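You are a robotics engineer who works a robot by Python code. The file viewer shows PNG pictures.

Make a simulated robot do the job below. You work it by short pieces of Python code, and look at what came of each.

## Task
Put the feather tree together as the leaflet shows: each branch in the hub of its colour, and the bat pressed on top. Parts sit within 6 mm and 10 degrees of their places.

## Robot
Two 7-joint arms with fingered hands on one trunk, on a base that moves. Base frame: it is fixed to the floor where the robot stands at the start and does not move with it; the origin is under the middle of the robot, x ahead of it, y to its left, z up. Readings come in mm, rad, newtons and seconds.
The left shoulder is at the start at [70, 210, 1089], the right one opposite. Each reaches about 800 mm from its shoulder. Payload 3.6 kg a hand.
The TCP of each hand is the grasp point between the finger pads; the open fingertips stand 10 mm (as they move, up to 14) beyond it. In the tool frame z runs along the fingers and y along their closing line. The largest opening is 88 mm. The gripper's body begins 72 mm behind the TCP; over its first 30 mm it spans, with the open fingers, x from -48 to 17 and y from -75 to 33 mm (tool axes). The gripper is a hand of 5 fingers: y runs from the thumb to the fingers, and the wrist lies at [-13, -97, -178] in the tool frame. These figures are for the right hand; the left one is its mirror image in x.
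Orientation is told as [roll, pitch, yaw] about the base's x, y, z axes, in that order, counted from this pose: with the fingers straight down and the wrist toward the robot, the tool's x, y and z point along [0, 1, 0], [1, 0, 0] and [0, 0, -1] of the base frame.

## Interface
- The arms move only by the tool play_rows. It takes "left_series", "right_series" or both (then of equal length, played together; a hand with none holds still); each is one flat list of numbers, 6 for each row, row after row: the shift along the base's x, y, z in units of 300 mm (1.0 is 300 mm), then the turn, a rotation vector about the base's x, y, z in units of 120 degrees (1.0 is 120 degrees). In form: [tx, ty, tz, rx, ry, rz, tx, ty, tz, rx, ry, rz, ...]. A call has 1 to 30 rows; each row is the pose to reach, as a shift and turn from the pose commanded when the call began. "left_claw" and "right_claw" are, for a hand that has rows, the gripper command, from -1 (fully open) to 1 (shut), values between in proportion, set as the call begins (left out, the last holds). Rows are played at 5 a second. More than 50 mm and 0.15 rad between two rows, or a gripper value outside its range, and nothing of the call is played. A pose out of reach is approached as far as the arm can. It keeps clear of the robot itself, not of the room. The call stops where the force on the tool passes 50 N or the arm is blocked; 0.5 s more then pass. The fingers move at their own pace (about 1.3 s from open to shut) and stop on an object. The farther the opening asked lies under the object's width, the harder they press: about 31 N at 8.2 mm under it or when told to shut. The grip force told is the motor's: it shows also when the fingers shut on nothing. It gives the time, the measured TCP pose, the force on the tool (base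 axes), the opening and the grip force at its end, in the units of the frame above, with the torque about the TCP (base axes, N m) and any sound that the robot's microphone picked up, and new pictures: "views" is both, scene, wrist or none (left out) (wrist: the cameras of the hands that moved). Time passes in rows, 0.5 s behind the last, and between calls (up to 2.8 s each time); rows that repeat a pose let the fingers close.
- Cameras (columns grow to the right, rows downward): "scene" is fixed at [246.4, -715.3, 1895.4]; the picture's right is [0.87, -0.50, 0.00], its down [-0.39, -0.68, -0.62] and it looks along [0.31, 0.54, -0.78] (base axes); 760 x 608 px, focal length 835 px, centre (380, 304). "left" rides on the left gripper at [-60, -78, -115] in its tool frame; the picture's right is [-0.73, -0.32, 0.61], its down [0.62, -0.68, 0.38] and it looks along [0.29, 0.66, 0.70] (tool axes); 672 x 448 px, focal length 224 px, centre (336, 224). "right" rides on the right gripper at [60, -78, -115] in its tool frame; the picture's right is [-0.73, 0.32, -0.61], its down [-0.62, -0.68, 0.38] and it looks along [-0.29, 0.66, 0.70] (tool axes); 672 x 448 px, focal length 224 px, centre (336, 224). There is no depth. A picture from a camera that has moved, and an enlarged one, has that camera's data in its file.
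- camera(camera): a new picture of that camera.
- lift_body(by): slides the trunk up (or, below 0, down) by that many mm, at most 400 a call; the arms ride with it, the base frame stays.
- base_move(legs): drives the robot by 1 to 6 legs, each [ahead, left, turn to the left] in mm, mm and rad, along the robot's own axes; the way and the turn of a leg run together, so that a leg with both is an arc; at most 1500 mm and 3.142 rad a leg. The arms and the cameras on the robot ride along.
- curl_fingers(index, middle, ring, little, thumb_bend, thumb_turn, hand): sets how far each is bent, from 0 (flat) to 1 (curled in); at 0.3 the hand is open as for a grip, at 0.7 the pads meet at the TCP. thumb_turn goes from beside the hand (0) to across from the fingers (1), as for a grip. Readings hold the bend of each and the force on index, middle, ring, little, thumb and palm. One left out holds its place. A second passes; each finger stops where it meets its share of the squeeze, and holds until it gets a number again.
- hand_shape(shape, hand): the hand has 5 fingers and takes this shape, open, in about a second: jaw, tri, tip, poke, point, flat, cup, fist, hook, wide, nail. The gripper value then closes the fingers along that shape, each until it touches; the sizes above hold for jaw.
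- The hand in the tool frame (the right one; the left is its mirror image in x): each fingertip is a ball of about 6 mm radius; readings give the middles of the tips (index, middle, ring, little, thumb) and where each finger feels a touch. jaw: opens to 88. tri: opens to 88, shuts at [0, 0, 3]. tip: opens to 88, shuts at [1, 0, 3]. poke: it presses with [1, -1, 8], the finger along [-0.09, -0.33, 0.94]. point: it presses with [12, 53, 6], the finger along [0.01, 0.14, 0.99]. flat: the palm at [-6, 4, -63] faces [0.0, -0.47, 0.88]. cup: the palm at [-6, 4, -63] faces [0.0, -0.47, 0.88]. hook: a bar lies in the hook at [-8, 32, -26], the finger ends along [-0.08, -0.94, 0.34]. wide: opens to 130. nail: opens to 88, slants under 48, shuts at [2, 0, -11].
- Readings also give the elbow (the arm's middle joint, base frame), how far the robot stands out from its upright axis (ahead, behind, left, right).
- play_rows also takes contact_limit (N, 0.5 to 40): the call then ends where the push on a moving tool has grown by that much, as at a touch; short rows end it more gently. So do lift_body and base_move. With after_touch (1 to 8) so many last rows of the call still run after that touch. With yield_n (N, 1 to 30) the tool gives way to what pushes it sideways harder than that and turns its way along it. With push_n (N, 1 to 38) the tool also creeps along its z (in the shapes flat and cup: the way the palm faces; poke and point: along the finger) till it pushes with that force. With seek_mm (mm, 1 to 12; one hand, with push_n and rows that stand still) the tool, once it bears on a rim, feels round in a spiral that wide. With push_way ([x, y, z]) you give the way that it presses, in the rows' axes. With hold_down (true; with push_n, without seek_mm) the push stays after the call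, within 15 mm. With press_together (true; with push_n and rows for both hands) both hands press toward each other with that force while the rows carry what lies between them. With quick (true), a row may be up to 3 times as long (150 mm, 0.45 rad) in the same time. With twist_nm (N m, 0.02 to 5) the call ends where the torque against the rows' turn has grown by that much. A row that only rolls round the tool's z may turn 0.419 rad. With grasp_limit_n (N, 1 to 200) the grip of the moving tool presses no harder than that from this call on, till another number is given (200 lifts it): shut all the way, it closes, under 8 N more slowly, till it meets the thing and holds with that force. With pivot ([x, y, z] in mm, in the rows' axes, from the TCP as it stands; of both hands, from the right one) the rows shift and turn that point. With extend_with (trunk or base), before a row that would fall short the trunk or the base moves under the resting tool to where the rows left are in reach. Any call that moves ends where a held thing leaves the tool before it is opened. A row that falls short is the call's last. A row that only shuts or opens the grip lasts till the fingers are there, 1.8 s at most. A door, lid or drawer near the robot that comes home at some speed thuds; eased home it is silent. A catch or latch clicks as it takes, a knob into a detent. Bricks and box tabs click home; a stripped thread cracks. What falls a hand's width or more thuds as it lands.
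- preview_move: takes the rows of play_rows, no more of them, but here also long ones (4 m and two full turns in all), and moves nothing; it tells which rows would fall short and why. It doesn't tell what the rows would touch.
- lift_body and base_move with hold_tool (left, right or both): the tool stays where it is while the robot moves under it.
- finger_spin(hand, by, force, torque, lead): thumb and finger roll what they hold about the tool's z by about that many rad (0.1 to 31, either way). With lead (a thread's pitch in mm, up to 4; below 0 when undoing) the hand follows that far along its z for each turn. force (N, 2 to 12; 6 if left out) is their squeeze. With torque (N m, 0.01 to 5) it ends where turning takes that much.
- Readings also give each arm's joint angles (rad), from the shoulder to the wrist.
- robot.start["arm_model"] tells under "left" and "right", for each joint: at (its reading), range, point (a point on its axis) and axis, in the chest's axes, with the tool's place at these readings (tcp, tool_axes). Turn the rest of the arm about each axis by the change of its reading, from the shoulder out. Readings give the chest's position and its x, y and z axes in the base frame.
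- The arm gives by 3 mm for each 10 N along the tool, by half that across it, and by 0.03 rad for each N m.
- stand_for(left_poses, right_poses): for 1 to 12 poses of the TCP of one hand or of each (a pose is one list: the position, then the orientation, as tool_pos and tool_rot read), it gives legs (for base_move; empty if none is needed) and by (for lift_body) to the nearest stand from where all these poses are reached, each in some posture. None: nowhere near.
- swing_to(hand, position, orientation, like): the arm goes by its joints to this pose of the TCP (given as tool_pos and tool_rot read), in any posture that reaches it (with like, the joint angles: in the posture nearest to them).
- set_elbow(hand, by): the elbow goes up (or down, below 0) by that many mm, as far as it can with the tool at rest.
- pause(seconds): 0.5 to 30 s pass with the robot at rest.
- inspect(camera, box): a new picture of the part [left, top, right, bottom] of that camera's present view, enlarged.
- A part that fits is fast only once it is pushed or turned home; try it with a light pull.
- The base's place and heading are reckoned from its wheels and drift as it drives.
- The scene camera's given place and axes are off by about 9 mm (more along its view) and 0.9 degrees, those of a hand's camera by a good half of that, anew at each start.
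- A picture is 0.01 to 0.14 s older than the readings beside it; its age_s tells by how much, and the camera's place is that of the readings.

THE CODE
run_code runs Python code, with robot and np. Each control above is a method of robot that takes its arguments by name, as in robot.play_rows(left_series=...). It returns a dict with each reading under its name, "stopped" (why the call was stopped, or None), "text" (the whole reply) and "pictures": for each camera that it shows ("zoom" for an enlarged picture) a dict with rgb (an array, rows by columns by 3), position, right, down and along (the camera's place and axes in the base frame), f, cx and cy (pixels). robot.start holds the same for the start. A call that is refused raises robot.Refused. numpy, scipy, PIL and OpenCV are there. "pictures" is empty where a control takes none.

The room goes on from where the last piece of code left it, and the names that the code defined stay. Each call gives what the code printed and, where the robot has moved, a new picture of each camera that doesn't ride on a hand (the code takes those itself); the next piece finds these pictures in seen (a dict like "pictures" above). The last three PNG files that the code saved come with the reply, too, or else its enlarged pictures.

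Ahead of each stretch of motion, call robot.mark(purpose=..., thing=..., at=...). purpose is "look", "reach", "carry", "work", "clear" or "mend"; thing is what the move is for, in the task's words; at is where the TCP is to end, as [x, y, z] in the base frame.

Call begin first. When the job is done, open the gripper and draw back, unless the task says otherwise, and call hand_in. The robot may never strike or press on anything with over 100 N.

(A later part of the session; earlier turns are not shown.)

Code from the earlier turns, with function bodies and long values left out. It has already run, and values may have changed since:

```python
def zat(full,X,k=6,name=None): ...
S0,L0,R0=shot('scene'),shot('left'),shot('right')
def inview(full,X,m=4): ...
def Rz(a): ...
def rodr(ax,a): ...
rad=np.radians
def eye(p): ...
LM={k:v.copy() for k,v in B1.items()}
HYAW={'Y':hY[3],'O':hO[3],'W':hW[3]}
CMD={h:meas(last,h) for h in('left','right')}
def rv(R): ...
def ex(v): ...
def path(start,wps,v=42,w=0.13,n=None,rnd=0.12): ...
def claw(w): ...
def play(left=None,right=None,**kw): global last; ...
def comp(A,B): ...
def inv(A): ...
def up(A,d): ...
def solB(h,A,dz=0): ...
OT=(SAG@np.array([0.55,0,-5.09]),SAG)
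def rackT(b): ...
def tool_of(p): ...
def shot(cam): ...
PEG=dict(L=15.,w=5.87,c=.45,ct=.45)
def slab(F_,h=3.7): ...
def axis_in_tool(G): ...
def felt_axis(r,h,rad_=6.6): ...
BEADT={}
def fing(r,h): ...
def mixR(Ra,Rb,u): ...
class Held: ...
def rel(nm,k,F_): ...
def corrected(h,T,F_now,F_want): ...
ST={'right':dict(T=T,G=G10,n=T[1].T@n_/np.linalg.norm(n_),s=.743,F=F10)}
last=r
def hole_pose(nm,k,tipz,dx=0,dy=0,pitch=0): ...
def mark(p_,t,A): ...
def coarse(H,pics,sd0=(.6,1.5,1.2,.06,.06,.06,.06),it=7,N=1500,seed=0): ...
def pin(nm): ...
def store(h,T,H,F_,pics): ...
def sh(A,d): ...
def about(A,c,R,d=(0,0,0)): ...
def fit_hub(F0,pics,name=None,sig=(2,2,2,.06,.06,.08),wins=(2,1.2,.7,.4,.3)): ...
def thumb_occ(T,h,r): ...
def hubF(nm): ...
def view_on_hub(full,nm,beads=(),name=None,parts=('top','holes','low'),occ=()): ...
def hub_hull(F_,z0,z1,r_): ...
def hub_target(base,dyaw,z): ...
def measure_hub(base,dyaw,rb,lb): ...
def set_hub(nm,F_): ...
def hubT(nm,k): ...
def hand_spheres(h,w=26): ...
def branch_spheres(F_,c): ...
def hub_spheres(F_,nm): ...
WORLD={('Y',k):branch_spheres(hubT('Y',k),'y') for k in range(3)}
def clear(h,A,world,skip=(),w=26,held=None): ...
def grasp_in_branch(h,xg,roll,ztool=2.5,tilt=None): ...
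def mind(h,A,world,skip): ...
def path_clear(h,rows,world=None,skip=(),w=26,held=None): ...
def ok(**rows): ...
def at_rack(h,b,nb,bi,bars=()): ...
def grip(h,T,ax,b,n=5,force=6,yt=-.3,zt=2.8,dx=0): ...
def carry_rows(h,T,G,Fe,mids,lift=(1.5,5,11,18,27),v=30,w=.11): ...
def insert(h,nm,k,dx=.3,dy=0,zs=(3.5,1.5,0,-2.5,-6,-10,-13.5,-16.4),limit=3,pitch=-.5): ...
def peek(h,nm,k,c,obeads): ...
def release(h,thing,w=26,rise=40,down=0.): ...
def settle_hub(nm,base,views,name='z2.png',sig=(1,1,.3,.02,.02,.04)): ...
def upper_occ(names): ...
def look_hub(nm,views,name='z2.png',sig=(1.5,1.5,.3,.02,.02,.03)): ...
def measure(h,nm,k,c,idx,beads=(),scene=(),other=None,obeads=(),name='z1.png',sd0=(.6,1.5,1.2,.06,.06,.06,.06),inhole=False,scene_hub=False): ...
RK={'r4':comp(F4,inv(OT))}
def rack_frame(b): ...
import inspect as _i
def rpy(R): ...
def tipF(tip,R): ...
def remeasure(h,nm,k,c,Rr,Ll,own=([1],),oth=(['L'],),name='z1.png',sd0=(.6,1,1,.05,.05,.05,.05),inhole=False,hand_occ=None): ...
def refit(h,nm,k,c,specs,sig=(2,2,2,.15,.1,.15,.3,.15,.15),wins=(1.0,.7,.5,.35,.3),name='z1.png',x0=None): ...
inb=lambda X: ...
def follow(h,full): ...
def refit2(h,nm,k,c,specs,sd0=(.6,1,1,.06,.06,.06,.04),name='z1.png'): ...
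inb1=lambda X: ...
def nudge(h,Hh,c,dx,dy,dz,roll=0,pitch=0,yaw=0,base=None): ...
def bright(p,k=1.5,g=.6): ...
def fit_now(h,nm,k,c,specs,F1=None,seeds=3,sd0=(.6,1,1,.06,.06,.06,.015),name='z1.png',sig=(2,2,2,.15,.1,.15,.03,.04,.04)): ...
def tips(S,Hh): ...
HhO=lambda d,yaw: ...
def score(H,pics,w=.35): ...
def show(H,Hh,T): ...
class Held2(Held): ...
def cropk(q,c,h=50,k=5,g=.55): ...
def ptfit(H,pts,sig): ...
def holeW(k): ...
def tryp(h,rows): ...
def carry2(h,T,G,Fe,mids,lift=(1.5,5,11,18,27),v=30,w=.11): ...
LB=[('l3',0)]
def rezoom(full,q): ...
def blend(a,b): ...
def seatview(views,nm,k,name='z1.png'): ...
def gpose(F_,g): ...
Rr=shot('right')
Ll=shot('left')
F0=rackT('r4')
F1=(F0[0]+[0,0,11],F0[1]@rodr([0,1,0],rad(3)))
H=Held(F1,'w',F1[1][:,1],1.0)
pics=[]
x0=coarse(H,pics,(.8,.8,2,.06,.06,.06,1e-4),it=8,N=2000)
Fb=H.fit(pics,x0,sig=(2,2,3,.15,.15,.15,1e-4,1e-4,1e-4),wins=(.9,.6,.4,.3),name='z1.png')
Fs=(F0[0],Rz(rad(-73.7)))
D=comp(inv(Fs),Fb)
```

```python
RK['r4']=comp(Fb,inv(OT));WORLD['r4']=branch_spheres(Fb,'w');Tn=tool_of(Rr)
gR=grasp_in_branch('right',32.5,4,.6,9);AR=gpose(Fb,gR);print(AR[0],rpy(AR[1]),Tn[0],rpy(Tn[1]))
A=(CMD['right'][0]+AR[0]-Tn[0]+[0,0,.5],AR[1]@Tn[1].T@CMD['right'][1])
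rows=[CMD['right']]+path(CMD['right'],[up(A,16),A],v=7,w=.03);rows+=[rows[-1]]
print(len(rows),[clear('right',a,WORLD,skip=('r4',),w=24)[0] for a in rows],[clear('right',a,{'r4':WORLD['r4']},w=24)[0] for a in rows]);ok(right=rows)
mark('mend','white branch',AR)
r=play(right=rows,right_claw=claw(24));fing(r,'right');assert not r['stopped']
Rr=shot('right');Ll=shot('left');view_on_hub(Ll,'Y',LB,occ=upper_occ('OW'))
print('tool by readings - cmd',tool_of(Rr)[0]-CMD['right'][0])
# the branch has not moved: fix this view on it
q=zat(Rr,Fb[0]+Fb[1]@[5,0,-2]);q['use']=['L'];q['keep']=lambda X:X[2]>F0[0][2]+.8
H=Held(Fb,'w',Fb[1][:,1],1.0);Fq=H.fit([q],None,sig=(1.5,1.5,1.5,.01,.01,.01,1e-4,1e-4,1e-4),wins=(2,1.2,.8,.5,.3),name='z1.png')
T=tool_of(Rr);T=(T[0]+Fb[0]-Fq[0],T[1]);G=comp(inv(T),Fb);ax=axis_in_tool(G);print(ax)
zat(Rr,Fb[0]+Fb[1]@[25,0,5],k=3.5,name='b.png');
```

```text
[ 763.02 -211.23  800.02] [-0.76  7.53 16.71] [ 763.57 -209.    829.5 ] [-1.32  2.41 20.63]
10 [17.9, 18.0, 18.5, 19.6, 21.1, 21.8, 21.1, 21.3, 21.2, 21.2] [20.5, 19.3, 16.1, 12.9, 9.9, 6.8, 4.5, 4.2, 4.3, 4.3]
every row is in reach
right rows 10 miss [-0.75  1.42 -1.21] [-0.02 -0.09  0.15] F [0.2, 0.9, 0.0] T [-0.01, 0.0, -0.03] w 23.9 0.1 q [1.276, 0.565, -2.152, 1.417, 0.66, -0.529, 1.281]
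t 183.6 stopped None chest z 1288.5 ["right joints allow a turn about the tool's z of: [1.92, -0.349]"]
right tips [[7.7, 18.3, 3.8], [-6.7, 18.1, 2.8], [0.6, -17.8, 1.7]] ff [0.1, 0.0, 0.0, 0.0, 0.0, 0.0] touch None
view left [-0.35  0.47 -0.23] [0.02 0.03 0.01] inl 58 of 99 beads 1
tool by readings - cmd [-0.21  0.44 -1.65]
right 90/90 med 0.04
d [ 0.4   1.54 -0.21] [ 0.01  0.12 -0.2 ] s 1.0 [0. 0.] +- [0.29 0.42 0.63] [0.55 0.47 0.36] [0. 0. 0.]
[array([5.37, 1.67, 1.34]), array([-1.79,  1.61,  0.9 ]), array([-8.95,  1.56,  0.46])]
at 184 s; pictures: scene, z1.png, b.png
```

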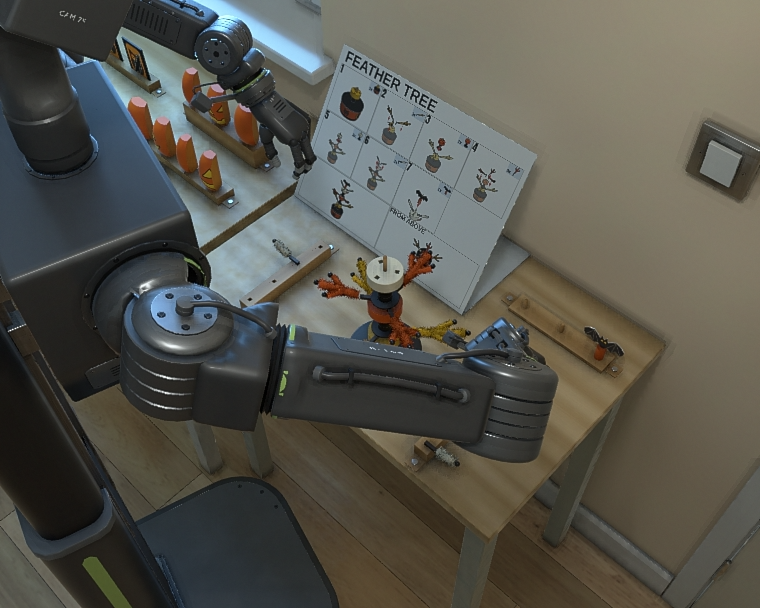

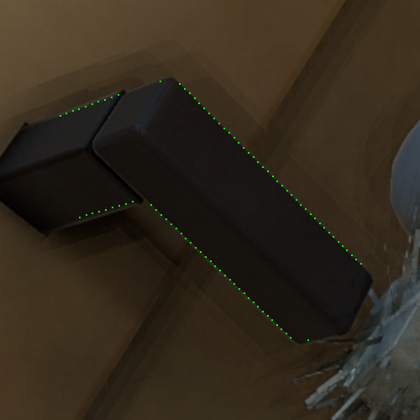

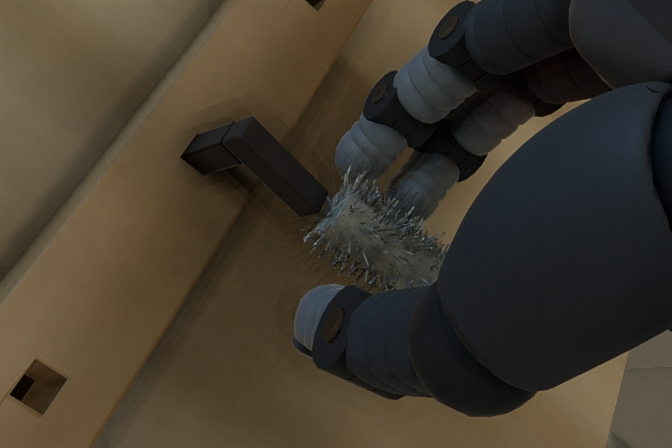

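```python
T,G=grip('right',T,ax,'r4',force=7,zt=0,dx=-.3)
Rr=shot('right');zat(Rr,Fb[0]+Fb[1]@[22,0,3],k=4,name='b.png');print(tool_of(Rr)[0]-T[0])
```

```text
right rows 5 miss [ 0.16  0.11 -2.57] [-0.02 -0.09  0.15] F [-0.5, 0.8, 0.0] T [-0.01, -0.03, -0.02] w 3.5 6.6 q [1.274, 0.559, -2.154, 1.401, 0.668, -0.52, 1.274]
t 185.2 stopped None chest z 1288.5 ["right joints allow a turn about the tool's z of: [1.92, -0.349]"]
right tips [[8.0, 6.1, 4.8], [-6.6, 7.4, 2.3], [-0.3, -10.8, 2.3]] ff [3.9, 2.1, 0.0, 0.0, 6.0, 0.0] touch [[8.4, 3.3, 0.1], [-6.9, 3.4, -1.0], None, None, [0.7, -7.4, -1.7]]
felt [ 0.72 -2.01 -6.06]
Traceback (most recent call last):
  File "code188", line 1, in <module>
    T,G=grip('right',T,ax,'r4',force=7,zt=0,dx=-.3)
        ~~~~^^^^^^^^^^^^^^^^^^^^^^^^^^^^^^^^^^^^^^^
  File "code110", line 5, in grip
    assert 5<r[h+'_grip_width']<15 and -1<fa[2]<5.5 and abs(fa[1])<3.5
           ^^^^^^^^^^^^^^^^^^^^^^^^^^^^^^^^^^^^^^^^^^^^^^^^^^^^^^^^^^^
AssertionError
at 185 s; pictures: scene
```

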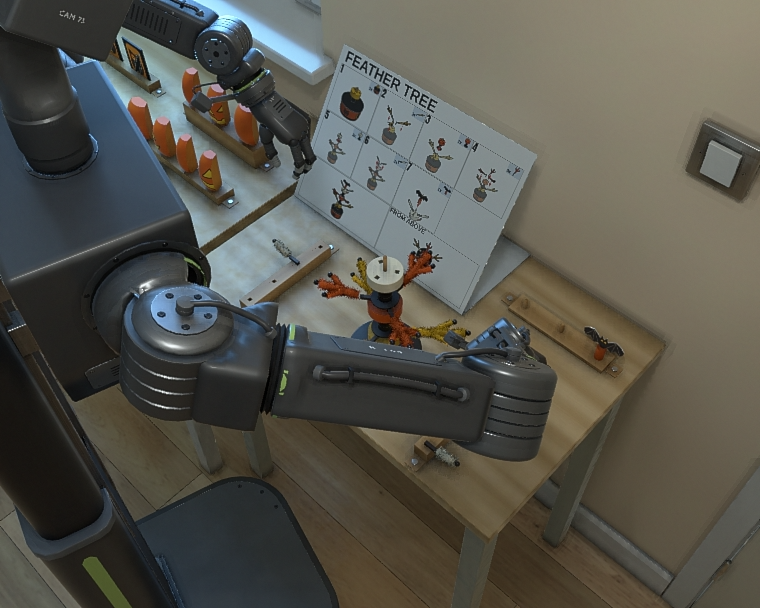

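```python
Rr=shot('right');Ll=shot('left');view_on_hub(Ll,'Y',LB,occ=upper_occ('OW'))
zat(Rr,Fb[0]+Fb[1]@[22,0,3],k=4,name='b.png');T2=tool_of(Rr);print(T2[0]-CMD['right'][0],T[0])
F1=about(Fb,F0[0],rodr(Fb[1][:,1],rad(-5)))
H=Held(F1,'w',T2[1][:,1],.68);pics=[]
for f_,u in[(Rr,['L']),(Ll,['L'])]:
    q=zat(f_,F1[0]+F1[1]@[5,0,-2]);q['use']=u;q['keep']=lambda X:X[2]>F0[0][2]+.8;pics.append(q)
x0=coarse(H,pics,(1,1,2,.06,.08,.06,.04),it=8,N=2000);Fb2=H.fit(pics,x0,sig=(2,2,3,.15,.15,.15,.05,.04,.04),wins=(.9,.6,.4,.3),name='z1.png')
D=comp(inv(Fs),Fb2);print('origin',D[0],'tip',D[0]+D[1]@[0,0,-16.2],'rot',np.degrees(rv(D[1])));store('right',T2,H,Fb2,pics)
```

```text
view left [-0.36  0.42 -0.29] [0.01 0.03 0.02] inl 60 of 100 beads 1
[ 0.21  0.2  -2.93] [ 761.18 -210.49  800.84]
coarse [-0.   -0.38  0.31] [3.5  3.12 0.65] 0.06 score 0.82
right 96/97 med 0.01; left 67/77 med 0.04
d [-0.52 -0.33  1.61] [0.54 1.24 0.62] s 0.813 [ 0.01 -0.01] +- [0.09 0.24 0.15] [0.87 0.75 0.67] [0.01 0.03 0.04]
origin [ 1.08  1.6  11.6 ] tip [-0.5   0.74 -4.5 ] rot [-2.99  5.64  0.88]
axis [array([ 7.87, -2.66, -4.49]), array([ 0.76, -2.7 , -5.41]), array([-6.36, -2.73, -6.33])]
at 185 s; pictures: b.png, z1.png
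```

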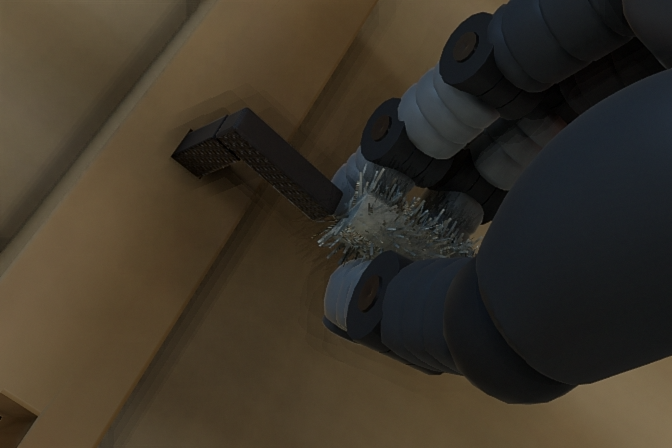

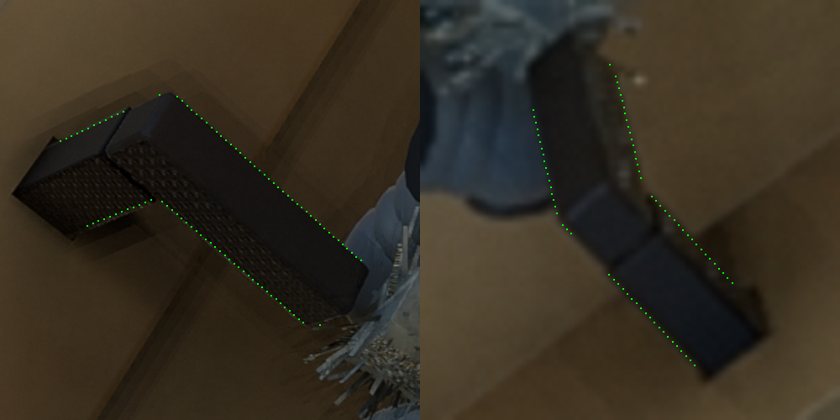

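```python
T,G=ST['right']['T'],ST['right']['G'];c0=CMD['right'];off=c0[0]-T[0];ctip=F0[0]+off
rows=[nudge('right',Fs,ctip,0,0,z,rl,p) for z,rl,p in((.5,.5,-1.2),(2.5,1,-2.4),(6,1.3,-3),(12,1.5,-3.2),(21,1.5,-3.2))]
Fe=up(hubT('W',1),21.0);Gi=inv(G)
wp=[(np.array(p_,float),mixR(Fb2[1],Fe[1],u)) for p_,u in [((757,-182,885),.15),((735,-160,985),.5),((675,-98,1036),.92)]]+[Fe]
W_=[comp(w_,Gi) for w_ in wp];W_=[(a+np.array([1,.5,1.]),b) for a,b in W_]
rows+=path(rows[-1],W_,v=30,w=.11);rows+=[rows[-1]]
held=branch_spheres(G,'w');W2={k:v for k,v in WORLD.items() if k!='r4'}
cl=[clear('right',A,W2,w=10,held=held) for A in rows];print(len(rows),[c[0] for c in cl],clear('right',up(rows[-1],-21),W2,w=24));ok(right=rows+[up(rows[-1],-22)]);assert min(c[0] for c in cl[:-3])>12
mark('carry','white branch',up(rows[-1],-21))
r=play(right=rows);fing(r,'right');assert not r['stopped'];print(r['right_elbow'],felt_axis(r,'right'));WORLD.pop('r4')
Rr=shot('right');Ll=shot('left')
Hh=hubT('W',1);bright(zat(Rr,Hh[0]+Hh[1]@[20,0,10],k=3)).save('a.png');bright(zat(Ll,Hh[0]+Hh[1]@[15,0,15])).save('b.png')
look_hub('W',[(Rr,[('r1',0)]),(Ll,LB)])
follow('right',Rr);rel('W',1,ST['right']['F']);print('tool-cmd',ST['right']['T'][0]-CMD['right'][0])
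```

```text
19 [18.7, 15.4, 14.2, 13.9, 15.4, 21.0, 44.1, 39.4, 32.7, 38.0, 55.3, 73.1, 82.5, 60.7, 41.3, 21.2, 6.2, 3.6, 3.6] (15.3, 'W', 0)
every row is in reach
right rows 19 miss [-1.46  0.21 -1.25] [0.25 0.21 0.04] F [-0.6, -0.8, 0.4] T [-0.02, -0.02, -0.02] w 4.2 5.2 q [1.787, 0.593, -2.079, 2.15, 0.93, -0.827, 0.956]
t 189.7 stopped None chest z 1291.5 ["right joints allow a turn about the tool's z of: [2.618, -0.349]"]
right tips [[7.1, 5.8, 3.3], [-7.5, 3.6, 2.2], [1.1, -8.6, 2.2]] ff [2.8, 0.7, 0.0, 0.0, 3.4, 0.1] touch [[8.1, 3.2, -0.2], [-6.1, 2.7, -3.4], None, None, [2.0, -6.3, -3.4]]
[569.7, -410.9, 1333.5] [ 1.5  -1.67 -8.61]
view right [ 0.24  0.05 -0.21] [ 0.01 -0.   -0.  ] inl 50 of 70 beads 0
view left [-0.38  0.47 -0.28] [0.02 0.03 0.01] inl 57 of 99 beads 1
right 167/184 med 0.06; left 99/184 med 0.17
d [ 0.2   0.03 -0.05] [-0.19  0.16  0.05] +- [0.03 0.03 0.03] [0.09 0.1  0.13]
W on Y [ -0.05   0.1  139.91] [0.07 0.21 1.34]
origin [-0.14  1.23 19.81] tip [-0.2   1.18  3.61] rot [-0.2   0.21  0.01]
tool-cmd [-0.53  0.46 -2.43]
at 190 s; pictures: scene, a.png, b.png, z2.png
```

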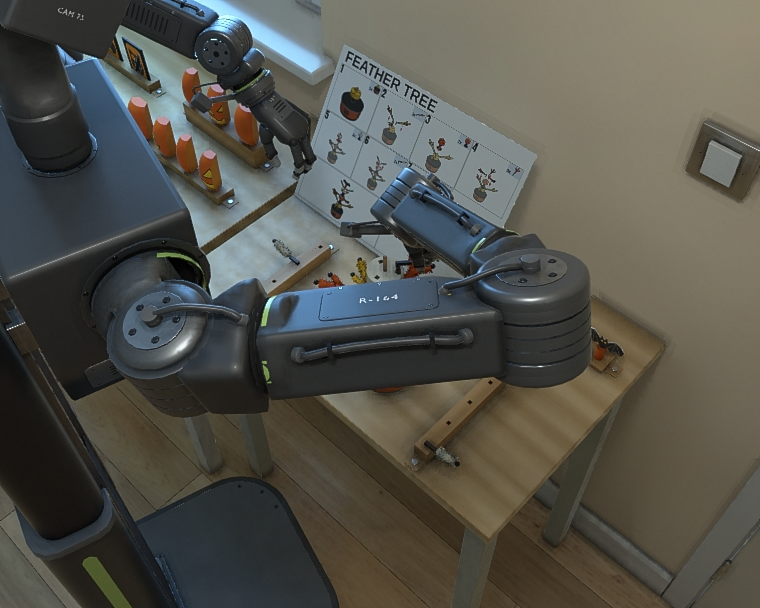

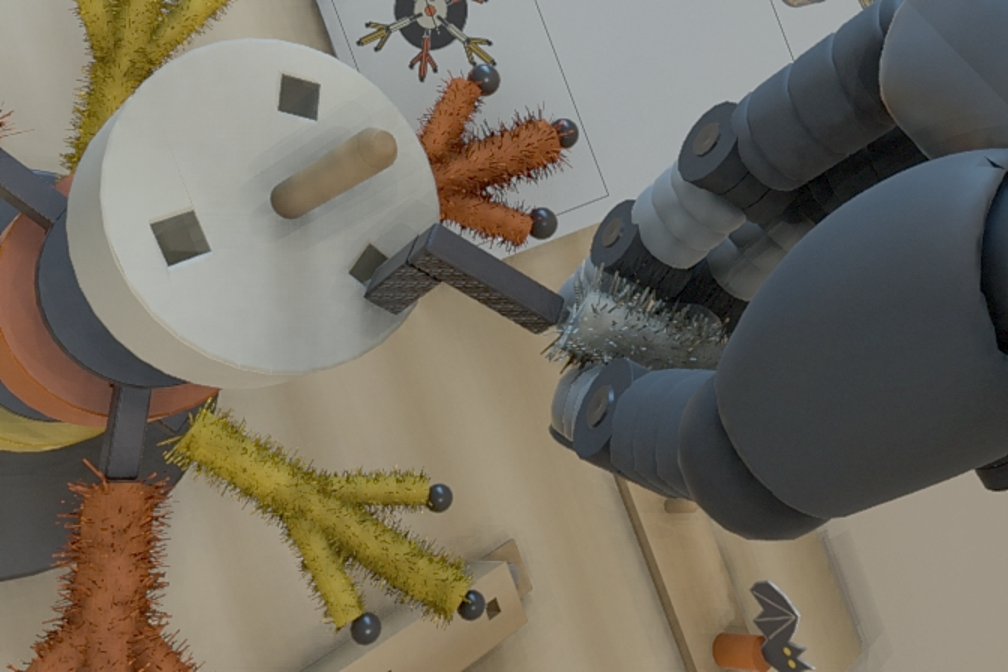

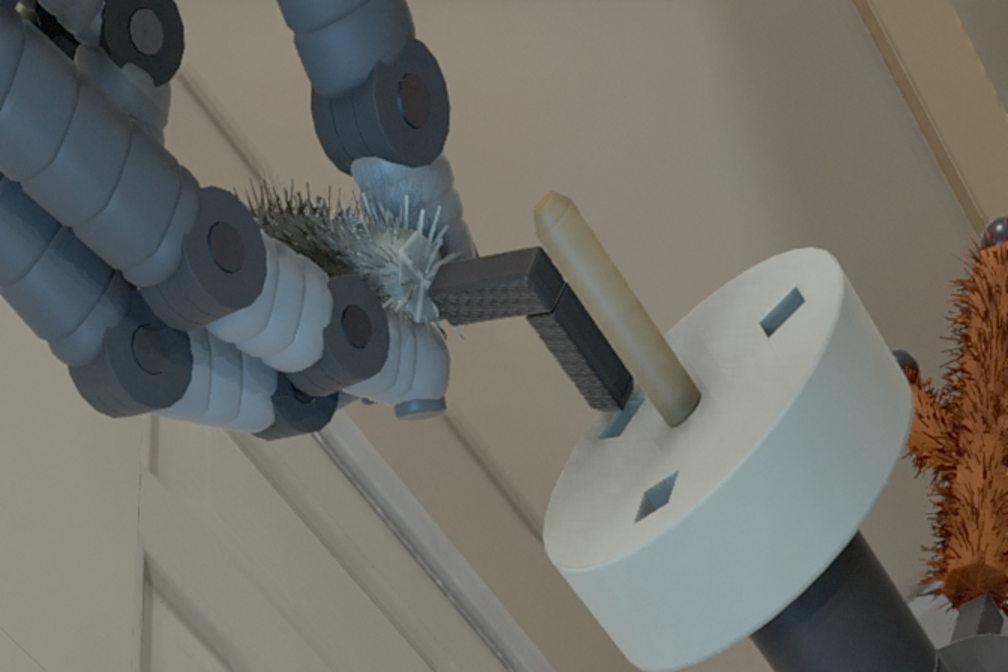

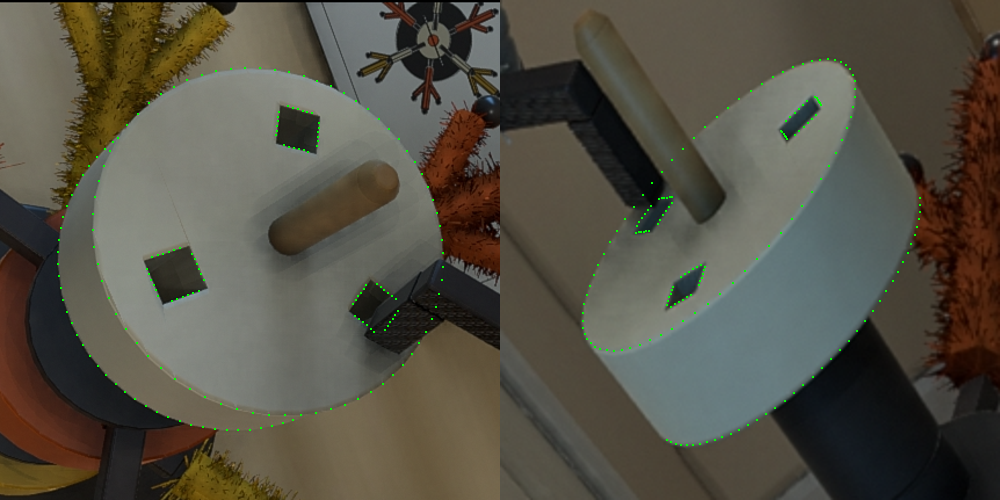

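```python
view_on_hub(Ll,'W');view_on_hub(Rr,'W');follow('right',Rr)
specs=[(Rr,['L'],{}),(Ll,['L'],dict(occ=[pin('W')]))]
D=fit_now('right','W',1,'w',specs,seeds=3,sd0=(1,1.5,2,.08,.1,.08,.05),sig=(3,3,3,.15,.15,.15,.1,.04,.04));tips(ST['right'],hubT('W',1));print(ST['right']['n'])
```

```text
view left [-0.64  0.75 -0.07] [ 0.04  0.01 -0.01] inl 117 of 184 beads 0
view right [ 0.22  0.04 -0.03] [-0.   -0.    0.01] inl 166 of 184 beads 0
coarse [-0.97  1.33  1.59] [-5.72 -8.91  6.39] 0.02 score 0.92
right 109/121 med 0.02; left 110/126 med 0.03
d [ 1.09 -3.27 -2.74] [-4.18 -7.93  7.77] s 0.843 [-0.02 -0.02] +- [0.05 0.17 0.05] [0.44 0.27 0.39] [0.01 0.03 0.03]
origin [ 0.94 -2.08 17.25] tip [ 3.19 -3.16  1.24] rot [-4.38 -7.71  7.81]
coarse [-0.99  1.31  1.62] [-5.63 -8.97  6.37] 0.03 score 0.92
right 109/121 med 0.02; left 110/126 med 0.03
d [ 1.09 -3.27 -2.74] [-4.18 -7.93  7.77] s 0.843 [-0.02 -0.02] +- [0.05 0.17 0.05] [0.44 0.27 0.39] [0.01 0.03 0.03]
origin [ 0.94 -2.08 17.25] tip [ 3.19 -3.16  1.24] rot [-4.38 -7.71  7.81]
coarse [-0.97  1.36  1.57] [-5.57 -8.89  6.5 ] 0.03 score 0.92
right 109/121 med 0.02; left 110/126 med 0.03
d [ 1.09 -3.27 -2.74] [-4.18 -7.93  7.77] s 0.843 [-0.02 -0.02] +- [0.05 0.17 0.05] [0.44 0.27 0.39] [0.01 0.03 0.03]
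origin [ 0.94 -2.08 17.25] tip [ 3.19 -3.16  1.24] rot [-4.38 -7.71  7.81]
scores [np.float64(1.8), np.float64(1.8), np.float64(1.8)]
right 109/121 med 0.02; left 110/126 med 0.03
d [ 1.09 -3.27 -2.74] [-4.18 -7.93  7.77] s 0.843 [-0.02 -0.02] +- [0.05 0.17 0.05] [0.44 0.27 0.39] [0.01 0.03 0.03]
origin [ 0.94 -2.08 17.25] tip [ 3.19 -3.16  1.24] rot [-4.38 -7.71  7.81]
axis [array([ 8.32, -1.94, -5.13]), array([ 1.48, -0.97, -7.07]), array([-5.35,  0.  , -9.01])]
phys [ 3.19 -3.16  1.24] drawn [ 3.19 -2.7   1.19] n in branch [ 0.12  0.99 -0.04] s 0.843 AXP in tool [ 1.48 -0.97 -7.07]
[0.02 1.   0.02]
at 190 s; pictures: z1.png
```

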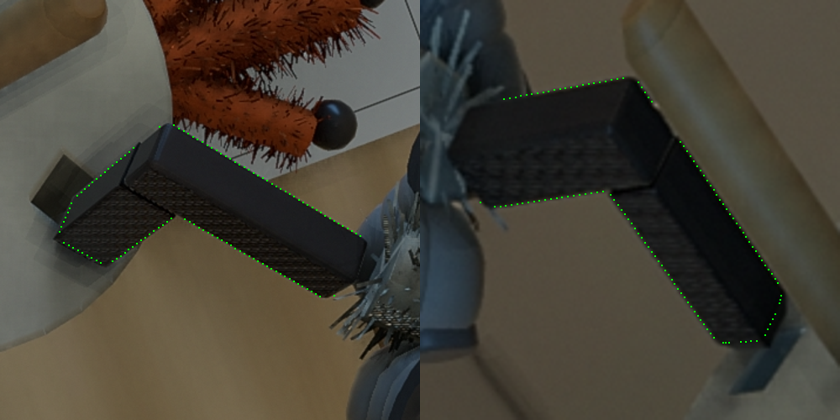

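```python
S=ST['right'];Hh=hubT('W',1)
Fw=hole_pose('W',1,2.6,dx=.2,dy=.2,pitch=.8);Fm=tipF((2,-1.8,3.2),mixR(S['F'][1],Fw[1],.35))
W_=[corrected('right',S['T'],S['F'],f) for f in (Fm,Fw)]
rows=path(CMD['right'],W_,v=5,w=.07);rows+=[rows[-1]]
As=corrected('right',S['T'],S['F'],hole_pose('W',1,-16.4));print(len(rows),rpy(As[1]),clear('right',As,WORLD,w=8),clear('right',As,WORLD,w=24));ok(right=rows+[As])
r=play(right=rows,contact_limit=4);fing(r,'right');assert not r['stopped']
def look_W(h,k,own,oth,ob=LB,hb=(),sd0=(.6,1,1,.04,.06,.05,.03),zlim=None,seeds=2,scene=()):
    global Rr,Ll
    Rr=shot('right');Ll=shot('left');full,fo=(Rr,Ll) if h=='right' else (Ll,Rr)
    look_hub('W',[(full,hb)]+([(fo,ob)] if oth else [])+([(S0,None)] if scene else []),sig=(2.5,2.5,.3,.04,.04,.04))
    view_on_hub(full,'W')
    if oth:view_on_hub(fo,'W')
    follow(h,full);rel('W',k,ST[h]['F']);print('tool-cmd',ST[h]['T'][0]-CMD[h][0]);kw={} if zlim is None else dict(z=(zlim,9))
    def oc(f_):
        e=(eye(f_)-hubT('W',k)[0])[:2];return [pin('W')] if e@(LM['W','c']-hubT('W',k)[0])[:2]>0 else []
    specs=[(f_,u,dict(kw,occ=oc(f_)) if u[0] in('L','bar') else {}) for f_,us in((full,own),(fo,oth),(S0,scene)) for u in us]
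    D=fit_now(h,'W',k,'w',specs,seeds=seeds,sd0=sd0,sig=(3,3,3,.15,.15,.15,.08,.04,.04));tips(ST[h],hubT('W',k));return D
D=look_W('right',1,[['L']],[['L']],hb=[('r1',0)])
```

```text
6 [ 1.38  0.81 41.57] (14.0, 'W', 0) (16.9, 'W', 0)
every row is in reach
right rows 6 miss [ 0.19 -0.12 -0.48] [0.1  0.07 0.13] F [-0.2, -0.3, 0.0] T [0.01, 0.0, 0.04] w 3.5 4.3 q [1.71, 0.689, -2.032, 2.166, 0.88, -0.777, 1.084]
t 191.1 stopped None chest z 1291.6 ["right joints allow a turn about the tool's z of: [2.618, -0.349]"]
right tips [[7.1, 5.8, 3.3], [-8.4, 4.9, 2.5], [0.1, -9.6, 1.2]] ff [2.8, 0.3, 0.0, 0.1, 3.1, 0.0] touch [[6.2, 3.8, -1.8], [-8.0, 3.2, -2.9], None, None, [0.8, -6.5, -3.1]]
view right [-0.89  0.26 -0.38] [0.01 0.03 0.01] inl 47 of 69 beads 0
view left [-0.35  0.43 -0.29] [0.01 0.03 0.01] inl 56 of 99 beads 1
right 163/184 med 0.05; left 118/184 med 0.13
d [-0.1   0.22 -0.14] [-0.01 -0.1  -0.01] +- [0.02 0.03 0.03] [0.09 0.1  0.12]
W on Y [ -0.16   0.32 139.77] [0.06 0.11 1.33]
view right [-0.85  0.33 -0.46] [-0.01  0.02  0.02] inl 158 of 184 beads 0
view left [-0.49  0.57 -0.13] [ 0.04  0.02 -0.01] inl 127 of 184 beads 0
origin [ 0.22 -0.14 19.24] tip [ 0.06 -0.12  3.04] rot [0.05 0.56 0.12]
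tool-cmd [-0.69  0.2  -1.86]
coarse [ 0.13 -0.02 -0.9 ] [0.01 1.88 2.38] 0.02 score 0.84
right 111/122 med 0.06; left 88/120 med 0.06
d [ 0.32 -1.3   0.11] [-0.54  1.05  2.98] s 0.882 [-0.02  0.04] +- [0.07 0.15 0.06] [0.44 0.32 0.4 ] [0.01 0.03 0.03]
origin [ 0.54 -1.43 19.35] tip [ 0.09 -1.58  3.15] rot [-0.47  1.61  3.1 ]
coarse [ 0.04 -0.03 -0.8 ] [-0.2   1.61  2.38] 0.01 score 0.84
right 111/122 med 0.06; left 88/120 med 0.06
d [ 0.32 -1.3   0.11] [-0.54  1.05  2.98] s 0.882 [-0.02  0.04] +- [0.07 0.15 0.06] [0.44 0.32 0.4 ] [0.01 0.03 0.03]
origin [ 0.54 -1.43 19.35] tip [ 0.09 -1.58  3.15] rot [-0.47  1.61  3.1 ]
scores [np.float64(1.7), np.float64(1.7)]
right 111/122 med 0.06; left 88/120 med 0.06
d [ 0.32 -1.3   0.11] [-0.54  1.05  2.98] s 0.882 [-0.02  0.04] +- [0.07 0.15 0.06] [0.44 0.32 0.41] [0.01 0.03 0.03]
origin [ 0.54 -1.43 19.35] tip [ 0.09 -1.58  3.15] rot [-0.47  1.6   3.1 ]
axis [array([ 7.9 , -1.78, -4.78]), array([ 1.1 , -0.43, -6.6 ]), array([-5.71,  0.92, -8.42])]
phys [ 0.09 -1.58  3.15] drawn [ 0.15 -0.97  3.16] n in branch [0.15 0.99 0.01] s 0.882 AXP in tool [ 1.1  -0.43 -6.6 ]
at 191 s; pictures: scene, z2.png, z1.png
```

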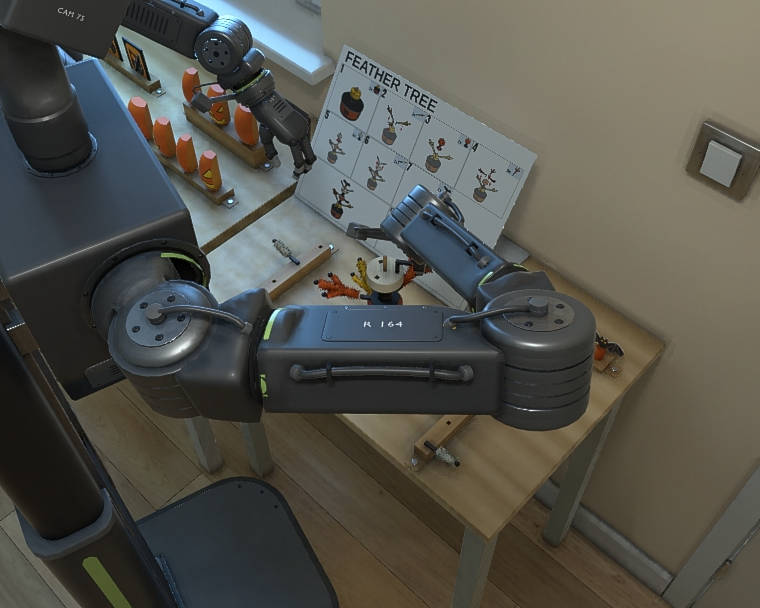

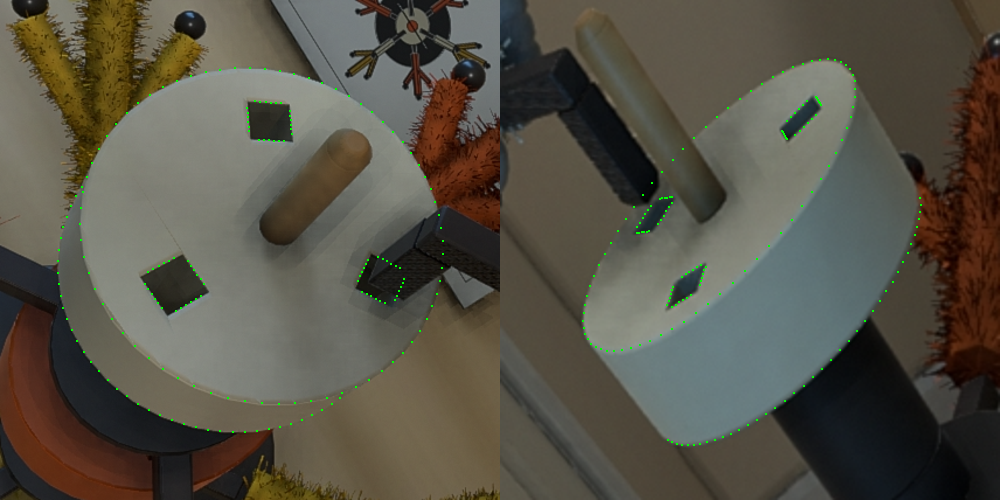

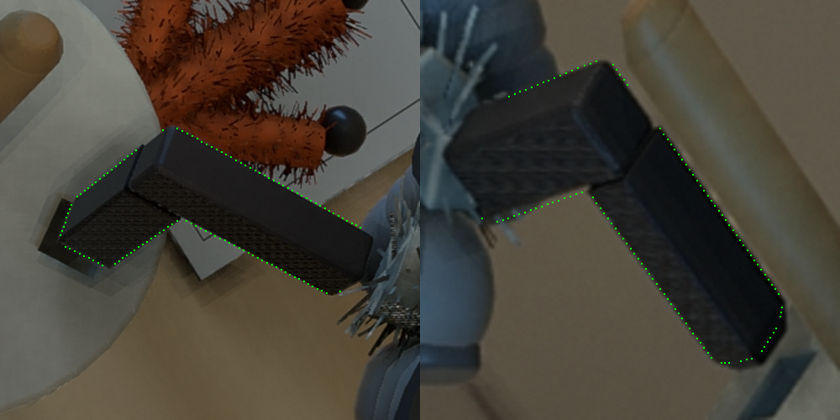

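```python
S=ST['right']
def hp(nm,k,x,y,z,pitch=0,yaw=0,roll=0):
    Hh=hubT(nm,k);R=Hh[1]@ex(rad(np.array([roll,pitch,yaw],float)));return Hh[0]+Hh[1]@[x,y,z]+R@[0,0,PEG['L']],R
seq=[(.2,-.8,2.2,.8,1.2),(.3,-.3,1.0,.3,-.2),(.4,-.1,-.2,0,-.5),(.6,.3,-1.4,0,-.5),(.7,.6,-2.7,0,-.5),(.5,.5,-4,0,-.5)]
rows=[corrected('right',S['T'],S['F'],hp('W',1,*s)) for s in seq]
r=play(right=rows,contact_limit=3);fing(r,'right');S7=S
D=look_W('right',1,[['L']],[['L']],hb=[('r1',0)],zlim=-10,sd0=(.8,1.2,1.5,.05,.08,.05,.03))
```

```text
right rows 6 miss [-0.27  0.69 -0.97] [ 0.29 -0.08  0.13] F [0.0, 0.3, -1.2] T [0.02, -0.01, 0.0] w 4.8 4.9 q [1.669, 0.682, -2.012, 2.183, 0.778, -0.853, 1.187]
t 192.6 stopped None chest z 1291.6 ["right joints allow a turn about the tool's z of: [2.618, -0.524]"]
right tips [[7.1, 5.8, 3.3], [-8.4, 4.9, 2.5], [-1.3, -8.4, 1.0]] ff [2.5, 0.5, 0.0, 0.0, 3.0, 0.1] touch [[7.1, 2.5, -2.4], [-7.9, 5.4, -3.0], None, None, [0.4, -5.6, -3.0]]
view right [ 0.62 -0.21 -0.19] [-0.   -0.02 -0.  ] inl 51 of 70 beads 0
view left [-0.34  0.43 -0.33] [0.02 0.03 0.01] inl 62 of 100 beads 1
right 160/184 med 0.05; left 90/184 med 0.20
d [-0.39  1.51  0.15] [-0.68 -0.14 -0.27] +- [0.03 0.03 0.03] [0.1  0.1  0.13]
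W on Y [ -0.58   1.82 139.93] [-0.63 -0.04  1.06]
view right [ 0.61 -0.23  0.03] [-0.02 -0.01  0.01] inl 162 of 184 beads 0
view left [-0.65  0.8  -0.09] [ 0.05  0.01 -0.02] inl 122 of 184 beads 0
origin [-0.23  1.85 12.43] tip [-0.03  1.83 -3.77] rot [-0.07 -0.72 -0.19]
tool-cmd [ 0.54  0.24 -1.63]
coarse [ 0.22 -0.81  1.  ] [0.02 0.31 3.17] 0.0 score 0.96
right 94/94 med 0.01; left 58/88 med 0.09
d [ 0.42 -2.67  1.39] [-1.04  0.84  4.  ] s 0.865 [-0.03 -0.02] +- [0.08 0.19 0.07] [0.58 0.35 0.46] [0.01 0.04 0.03]
origin [ 0.16 -0.82 13.83] tip [ 0.14 -1.15 -2.37] rot [-1.14  0.12  3.81]
coarse [ 0.2  -0.85  1.02] [-0.07  0.27  3.07] 0.0 score 0.96
right 94/94 med 0.01; left 58/88 med 0.09
d [ 0.42 -2.67  1.39] [-1.04  0.84  4.  ] s 0.865 [-0.03 -0.02] +- [0.08 0.19 0.07] [0.58 0.35 0.46] [0.01 0.04 0.03]
origin [ 0.16 -0.82 13.83] tip [ 0.14 -1.15 -2.37] rot [-1.14  0.12  3.81]
scores [np.float64(1.7), np.float64(1.7)]
right 94/94 med 0.01; left 58/88 med 0.09
d [ 0.42 -2.67  1.39] [-1.04  0.83  4.  ] s 0.865 [-0.03 -0.02] +- [0.08 0.19 0.07] [0.58 0.35 0.46] [0.01 0.04 0.03]
origin [ 0.16 -0.82 13.83] tip [ 0.14 -1.15 -2.37] rot [-1.14  0.12  3.8 ]
axis [array([ 7.31, -2.43, -5.79]), array([ 0.6 , -0.57, -7.5 ]), array([-6.12,  1.29, -9.21])]
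phys [ 0.14 -1.15 -2.37] drawn [ 0.25 -0.28 -2.37] n in branch [0.19 0.98 0.01] s 0.865 AXP in tool [ 0.6  -0.57 -7.5 ]
at 193 s; pictures: scene, z2.png, z1.png
```

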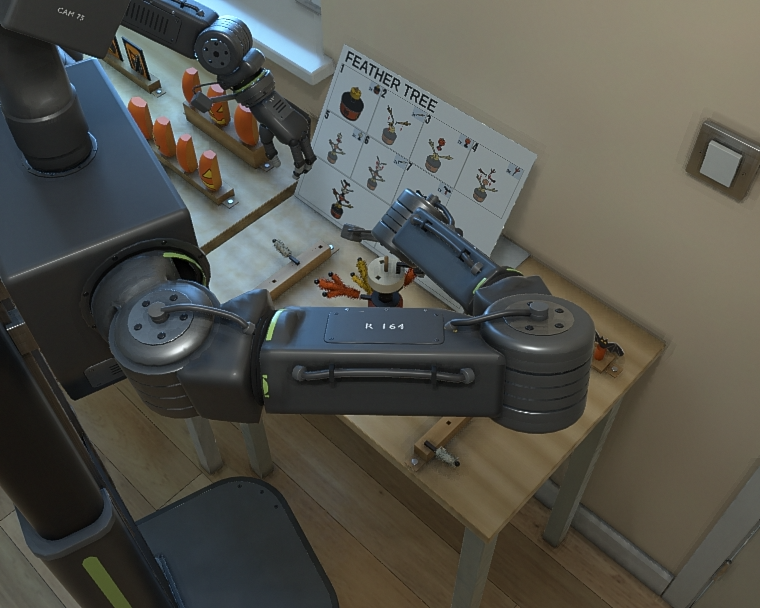

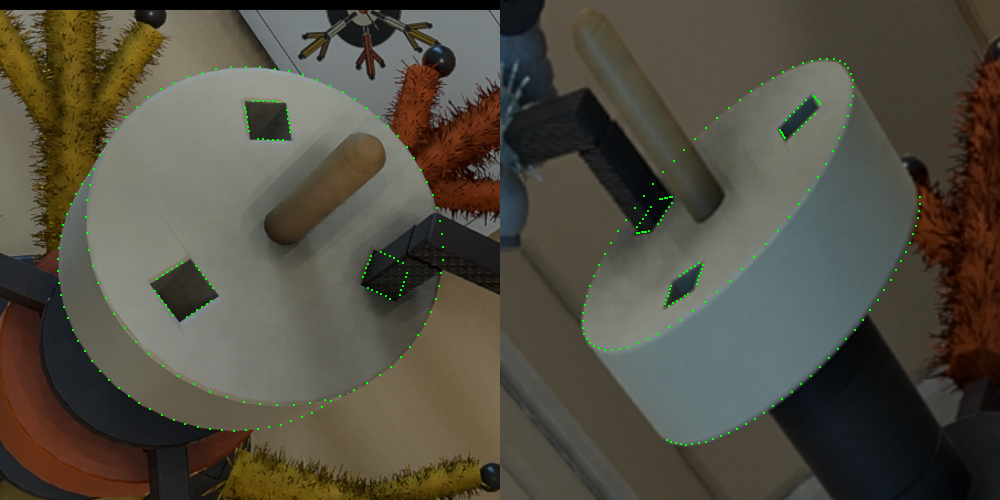

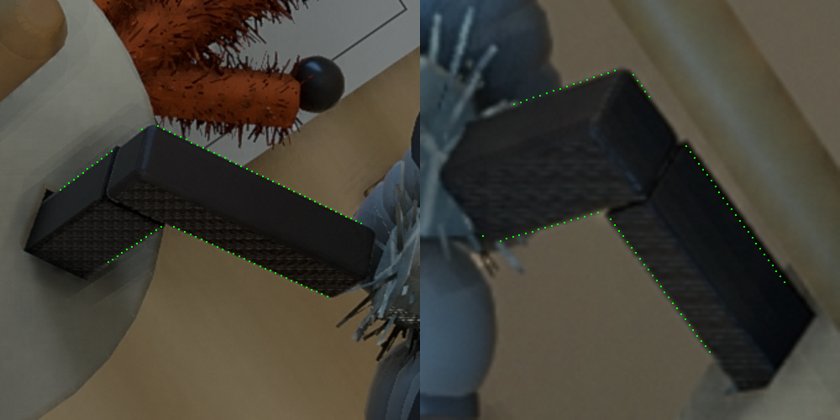

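```python
Hh=hubT('W',1);ctip=Hh[0]-(ST['right']['T'][0]-CMD['right'][0])
steps=[(-.4,.1,-1,.3,-.3,-1.8),(-.9,.2,-3,.6,-.8,-3.4),(-1.2,.3,-6,.6,-1.2,-4.2),(-1.2,.3,-9.3,.6,-1.4,-4.7),(-1.2,.3,-12.3,.6,-1.5,-5),(-1.2,.3,-14.4,.6,-1.6,-5.2)]
rows=[nudge('right',Hh,ctip,*s) for s in steps];ok(right=rows)
r=play(right=rows,contact_limit=4);fing(r,'right')
Rr=shot('right');Ll=shot('left');look_hub('W',[(Rr,[('r1',0)]),(Ll,LB)],sig=(2.5,2.5,.3,.04,.04,.04));view_on_hub(Rr,'W');view_on_hub(Ll,'W');follow('right',Rr);rel('W',1,ST['right']['F'])
seatview([Rr,Ll],'W',1)
```

```text
every row is in reach
right rows 6 miss [ 1.18  0.48 -1.3 ] [ 0.14 -0.27  0.35] F [0.3, -0.1, -0.1] T [-0.01, -0.02, 0.0] w 2.8 5.0 q [1.599, 0.667, -1.995, 2.21, 0.646, -0.967, 1.321]
t 194.5 stopped None chest z 1291.6 ["right joints allow a turn about the tool's z of: [2.269, -0.698]"]
right tips [[6.8, 4.1, 2.6], [-6.7, 4.1, 2.1], [0.0, -9.8, 1.5]] ff [2.0, 0.6, 0.0, 0.0, 2.4, 0.0] touch [[6.7, 3.2, -2.2], [-6.8, 4.6, -3.2], None, None, [0.9, -7.0, -3.3]]
view right [-0.23  0.   -0.11] [0.01 0.01 0.  ] inl 53 of 71 beads 0
view left [-0.39  0.43 -0.26] [0.02 0.03 0.01] inl 56 of 99 beads 1
right 156/184 med 0.07; left 105/184 med 0.17
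d [ 0.22 -2.61  0.03] [ 1.23  0.15 -0.74] +- [0.03 0.03 0.03] [0.1  0.1  0.14]
W on Y [ -0.31  -0.79 139.98] [0.6  0.12 0.32]
view right [-0.39 -0.06  0.34] [-0.01  0.    0.  ] inl 158 of 184 beads 0
view left [-0.74  1.02 -0.01] [ 0.03  0.03 -0.  ] inl 122 of 184 beads 0
origin [ 0.58 -1.56 -0.6 ] tip [  0.71  -1.56 -16.8 ] rot [-0.02 -0.47 -0.51]
at 194 s; pictures: scene, z2.png, z1.png
```

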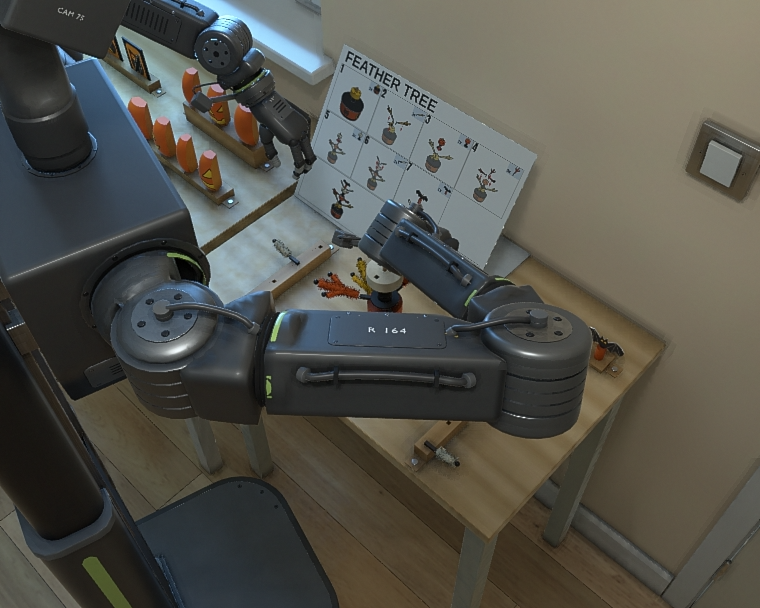

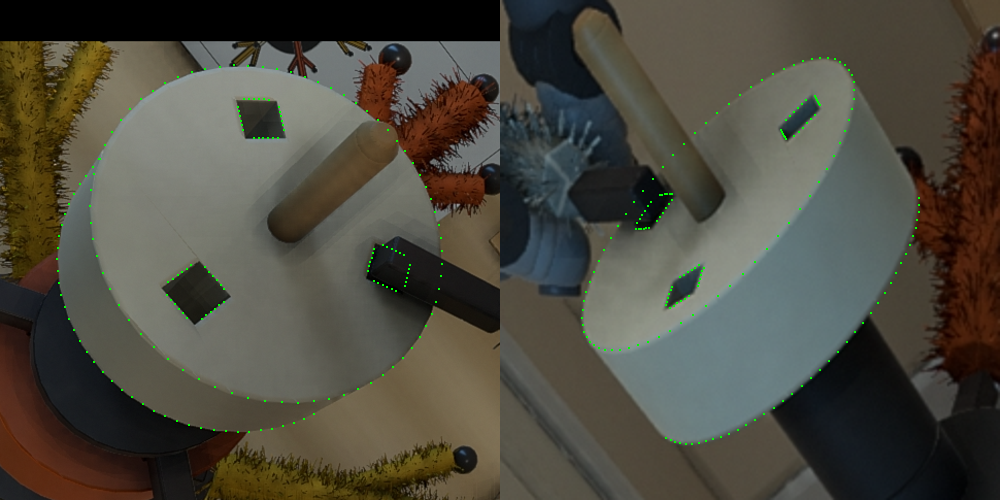

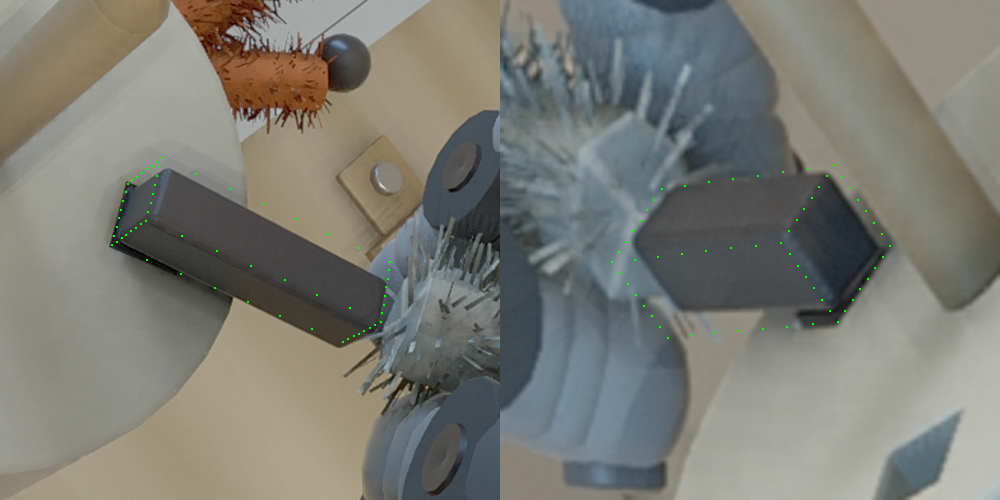

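```python
WORLD['W',1]=branch_spheres(hubT('W',1),'w');FWn=(np.array([*hubF('Y')[0][:2],hubF('Y')[0][2]+139.9]),Rz(HYAW['Y']+rad(.8)))
c0=CMD['right'];zl=-c0[1][:,2]
R0=[c0,c0,sh(c0,zl*4),sh(c0,zl*14),sh(c0,zl*27)]
for roll,tilt in((5,12.6),(5,8),(8,10),(10,8)):
    gR=grasp_in_branch('right',33,roll,1.3,tilt);AR=gpose(rackT('r1'),gR);E=gpose(hubT('W',0),gR)
    seq=[R0[-1],(np.array([680,-170,1035.]),mixR(c0[1],AR[1],.3)),(np.array([630,-262,930.]),AR[1]),AR,up(AR,30),(np.array([570,-230,960.]),mixR(AR[1],E[1],.3)),(np.array([565,-130,1045.]),mixR(AR[1],E[1],.8)),up(E,22),E]
    print(roll,tilt,AR[0],rpy(AR[1]),E[0],rpy(E[1]),round(solB('right',E)[0],2),clear('right',up(AR,30),WORLD,skip=('r1',),w=24),clear('right',E,WORLD,w=24),tryp('right',seq)[:230])
```

```text
5 12.6 [ 616.65 -251.56  795.39] [-12.65   4.88  15.32] [ 583.91  -72.96 1014.71] [-13.66   4.26 -72.31] 0.16 (52.6, ('O', 2), 17) (15.0, 'W', 0) every row is in reach
5 8 [ 616.68 -251.66  795.41] [-8.03  4.95 15.71] [ 583.81  -72.99 1014.73] [ -9.05   4.34 -71.92] 0.16 (60.9, ('O', 2), 17) (14.9, 'W', 0) every row is in reach
8 10 [ 616.74 -251.6   795.4 ] [-10.1    7.88  15.01] [ 583.87  -73.04 1014.71] [-11.11   7.25 -72.67] 0.2 (52.3, ('O', 2), 17) (14.7, 'W', 0) every row is in reach
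10 8 [ 616.79 -251.63  795.4 ] [-8.12  9.9  15.  ] [ 583.84  -73.1  1014.71] [ -9.14   9.28 -72.71] 0.18 (53.3, ('O', 2), 17) (14.4, 'W', 0) every row is in reach
at 194 s; pictures: scene
```

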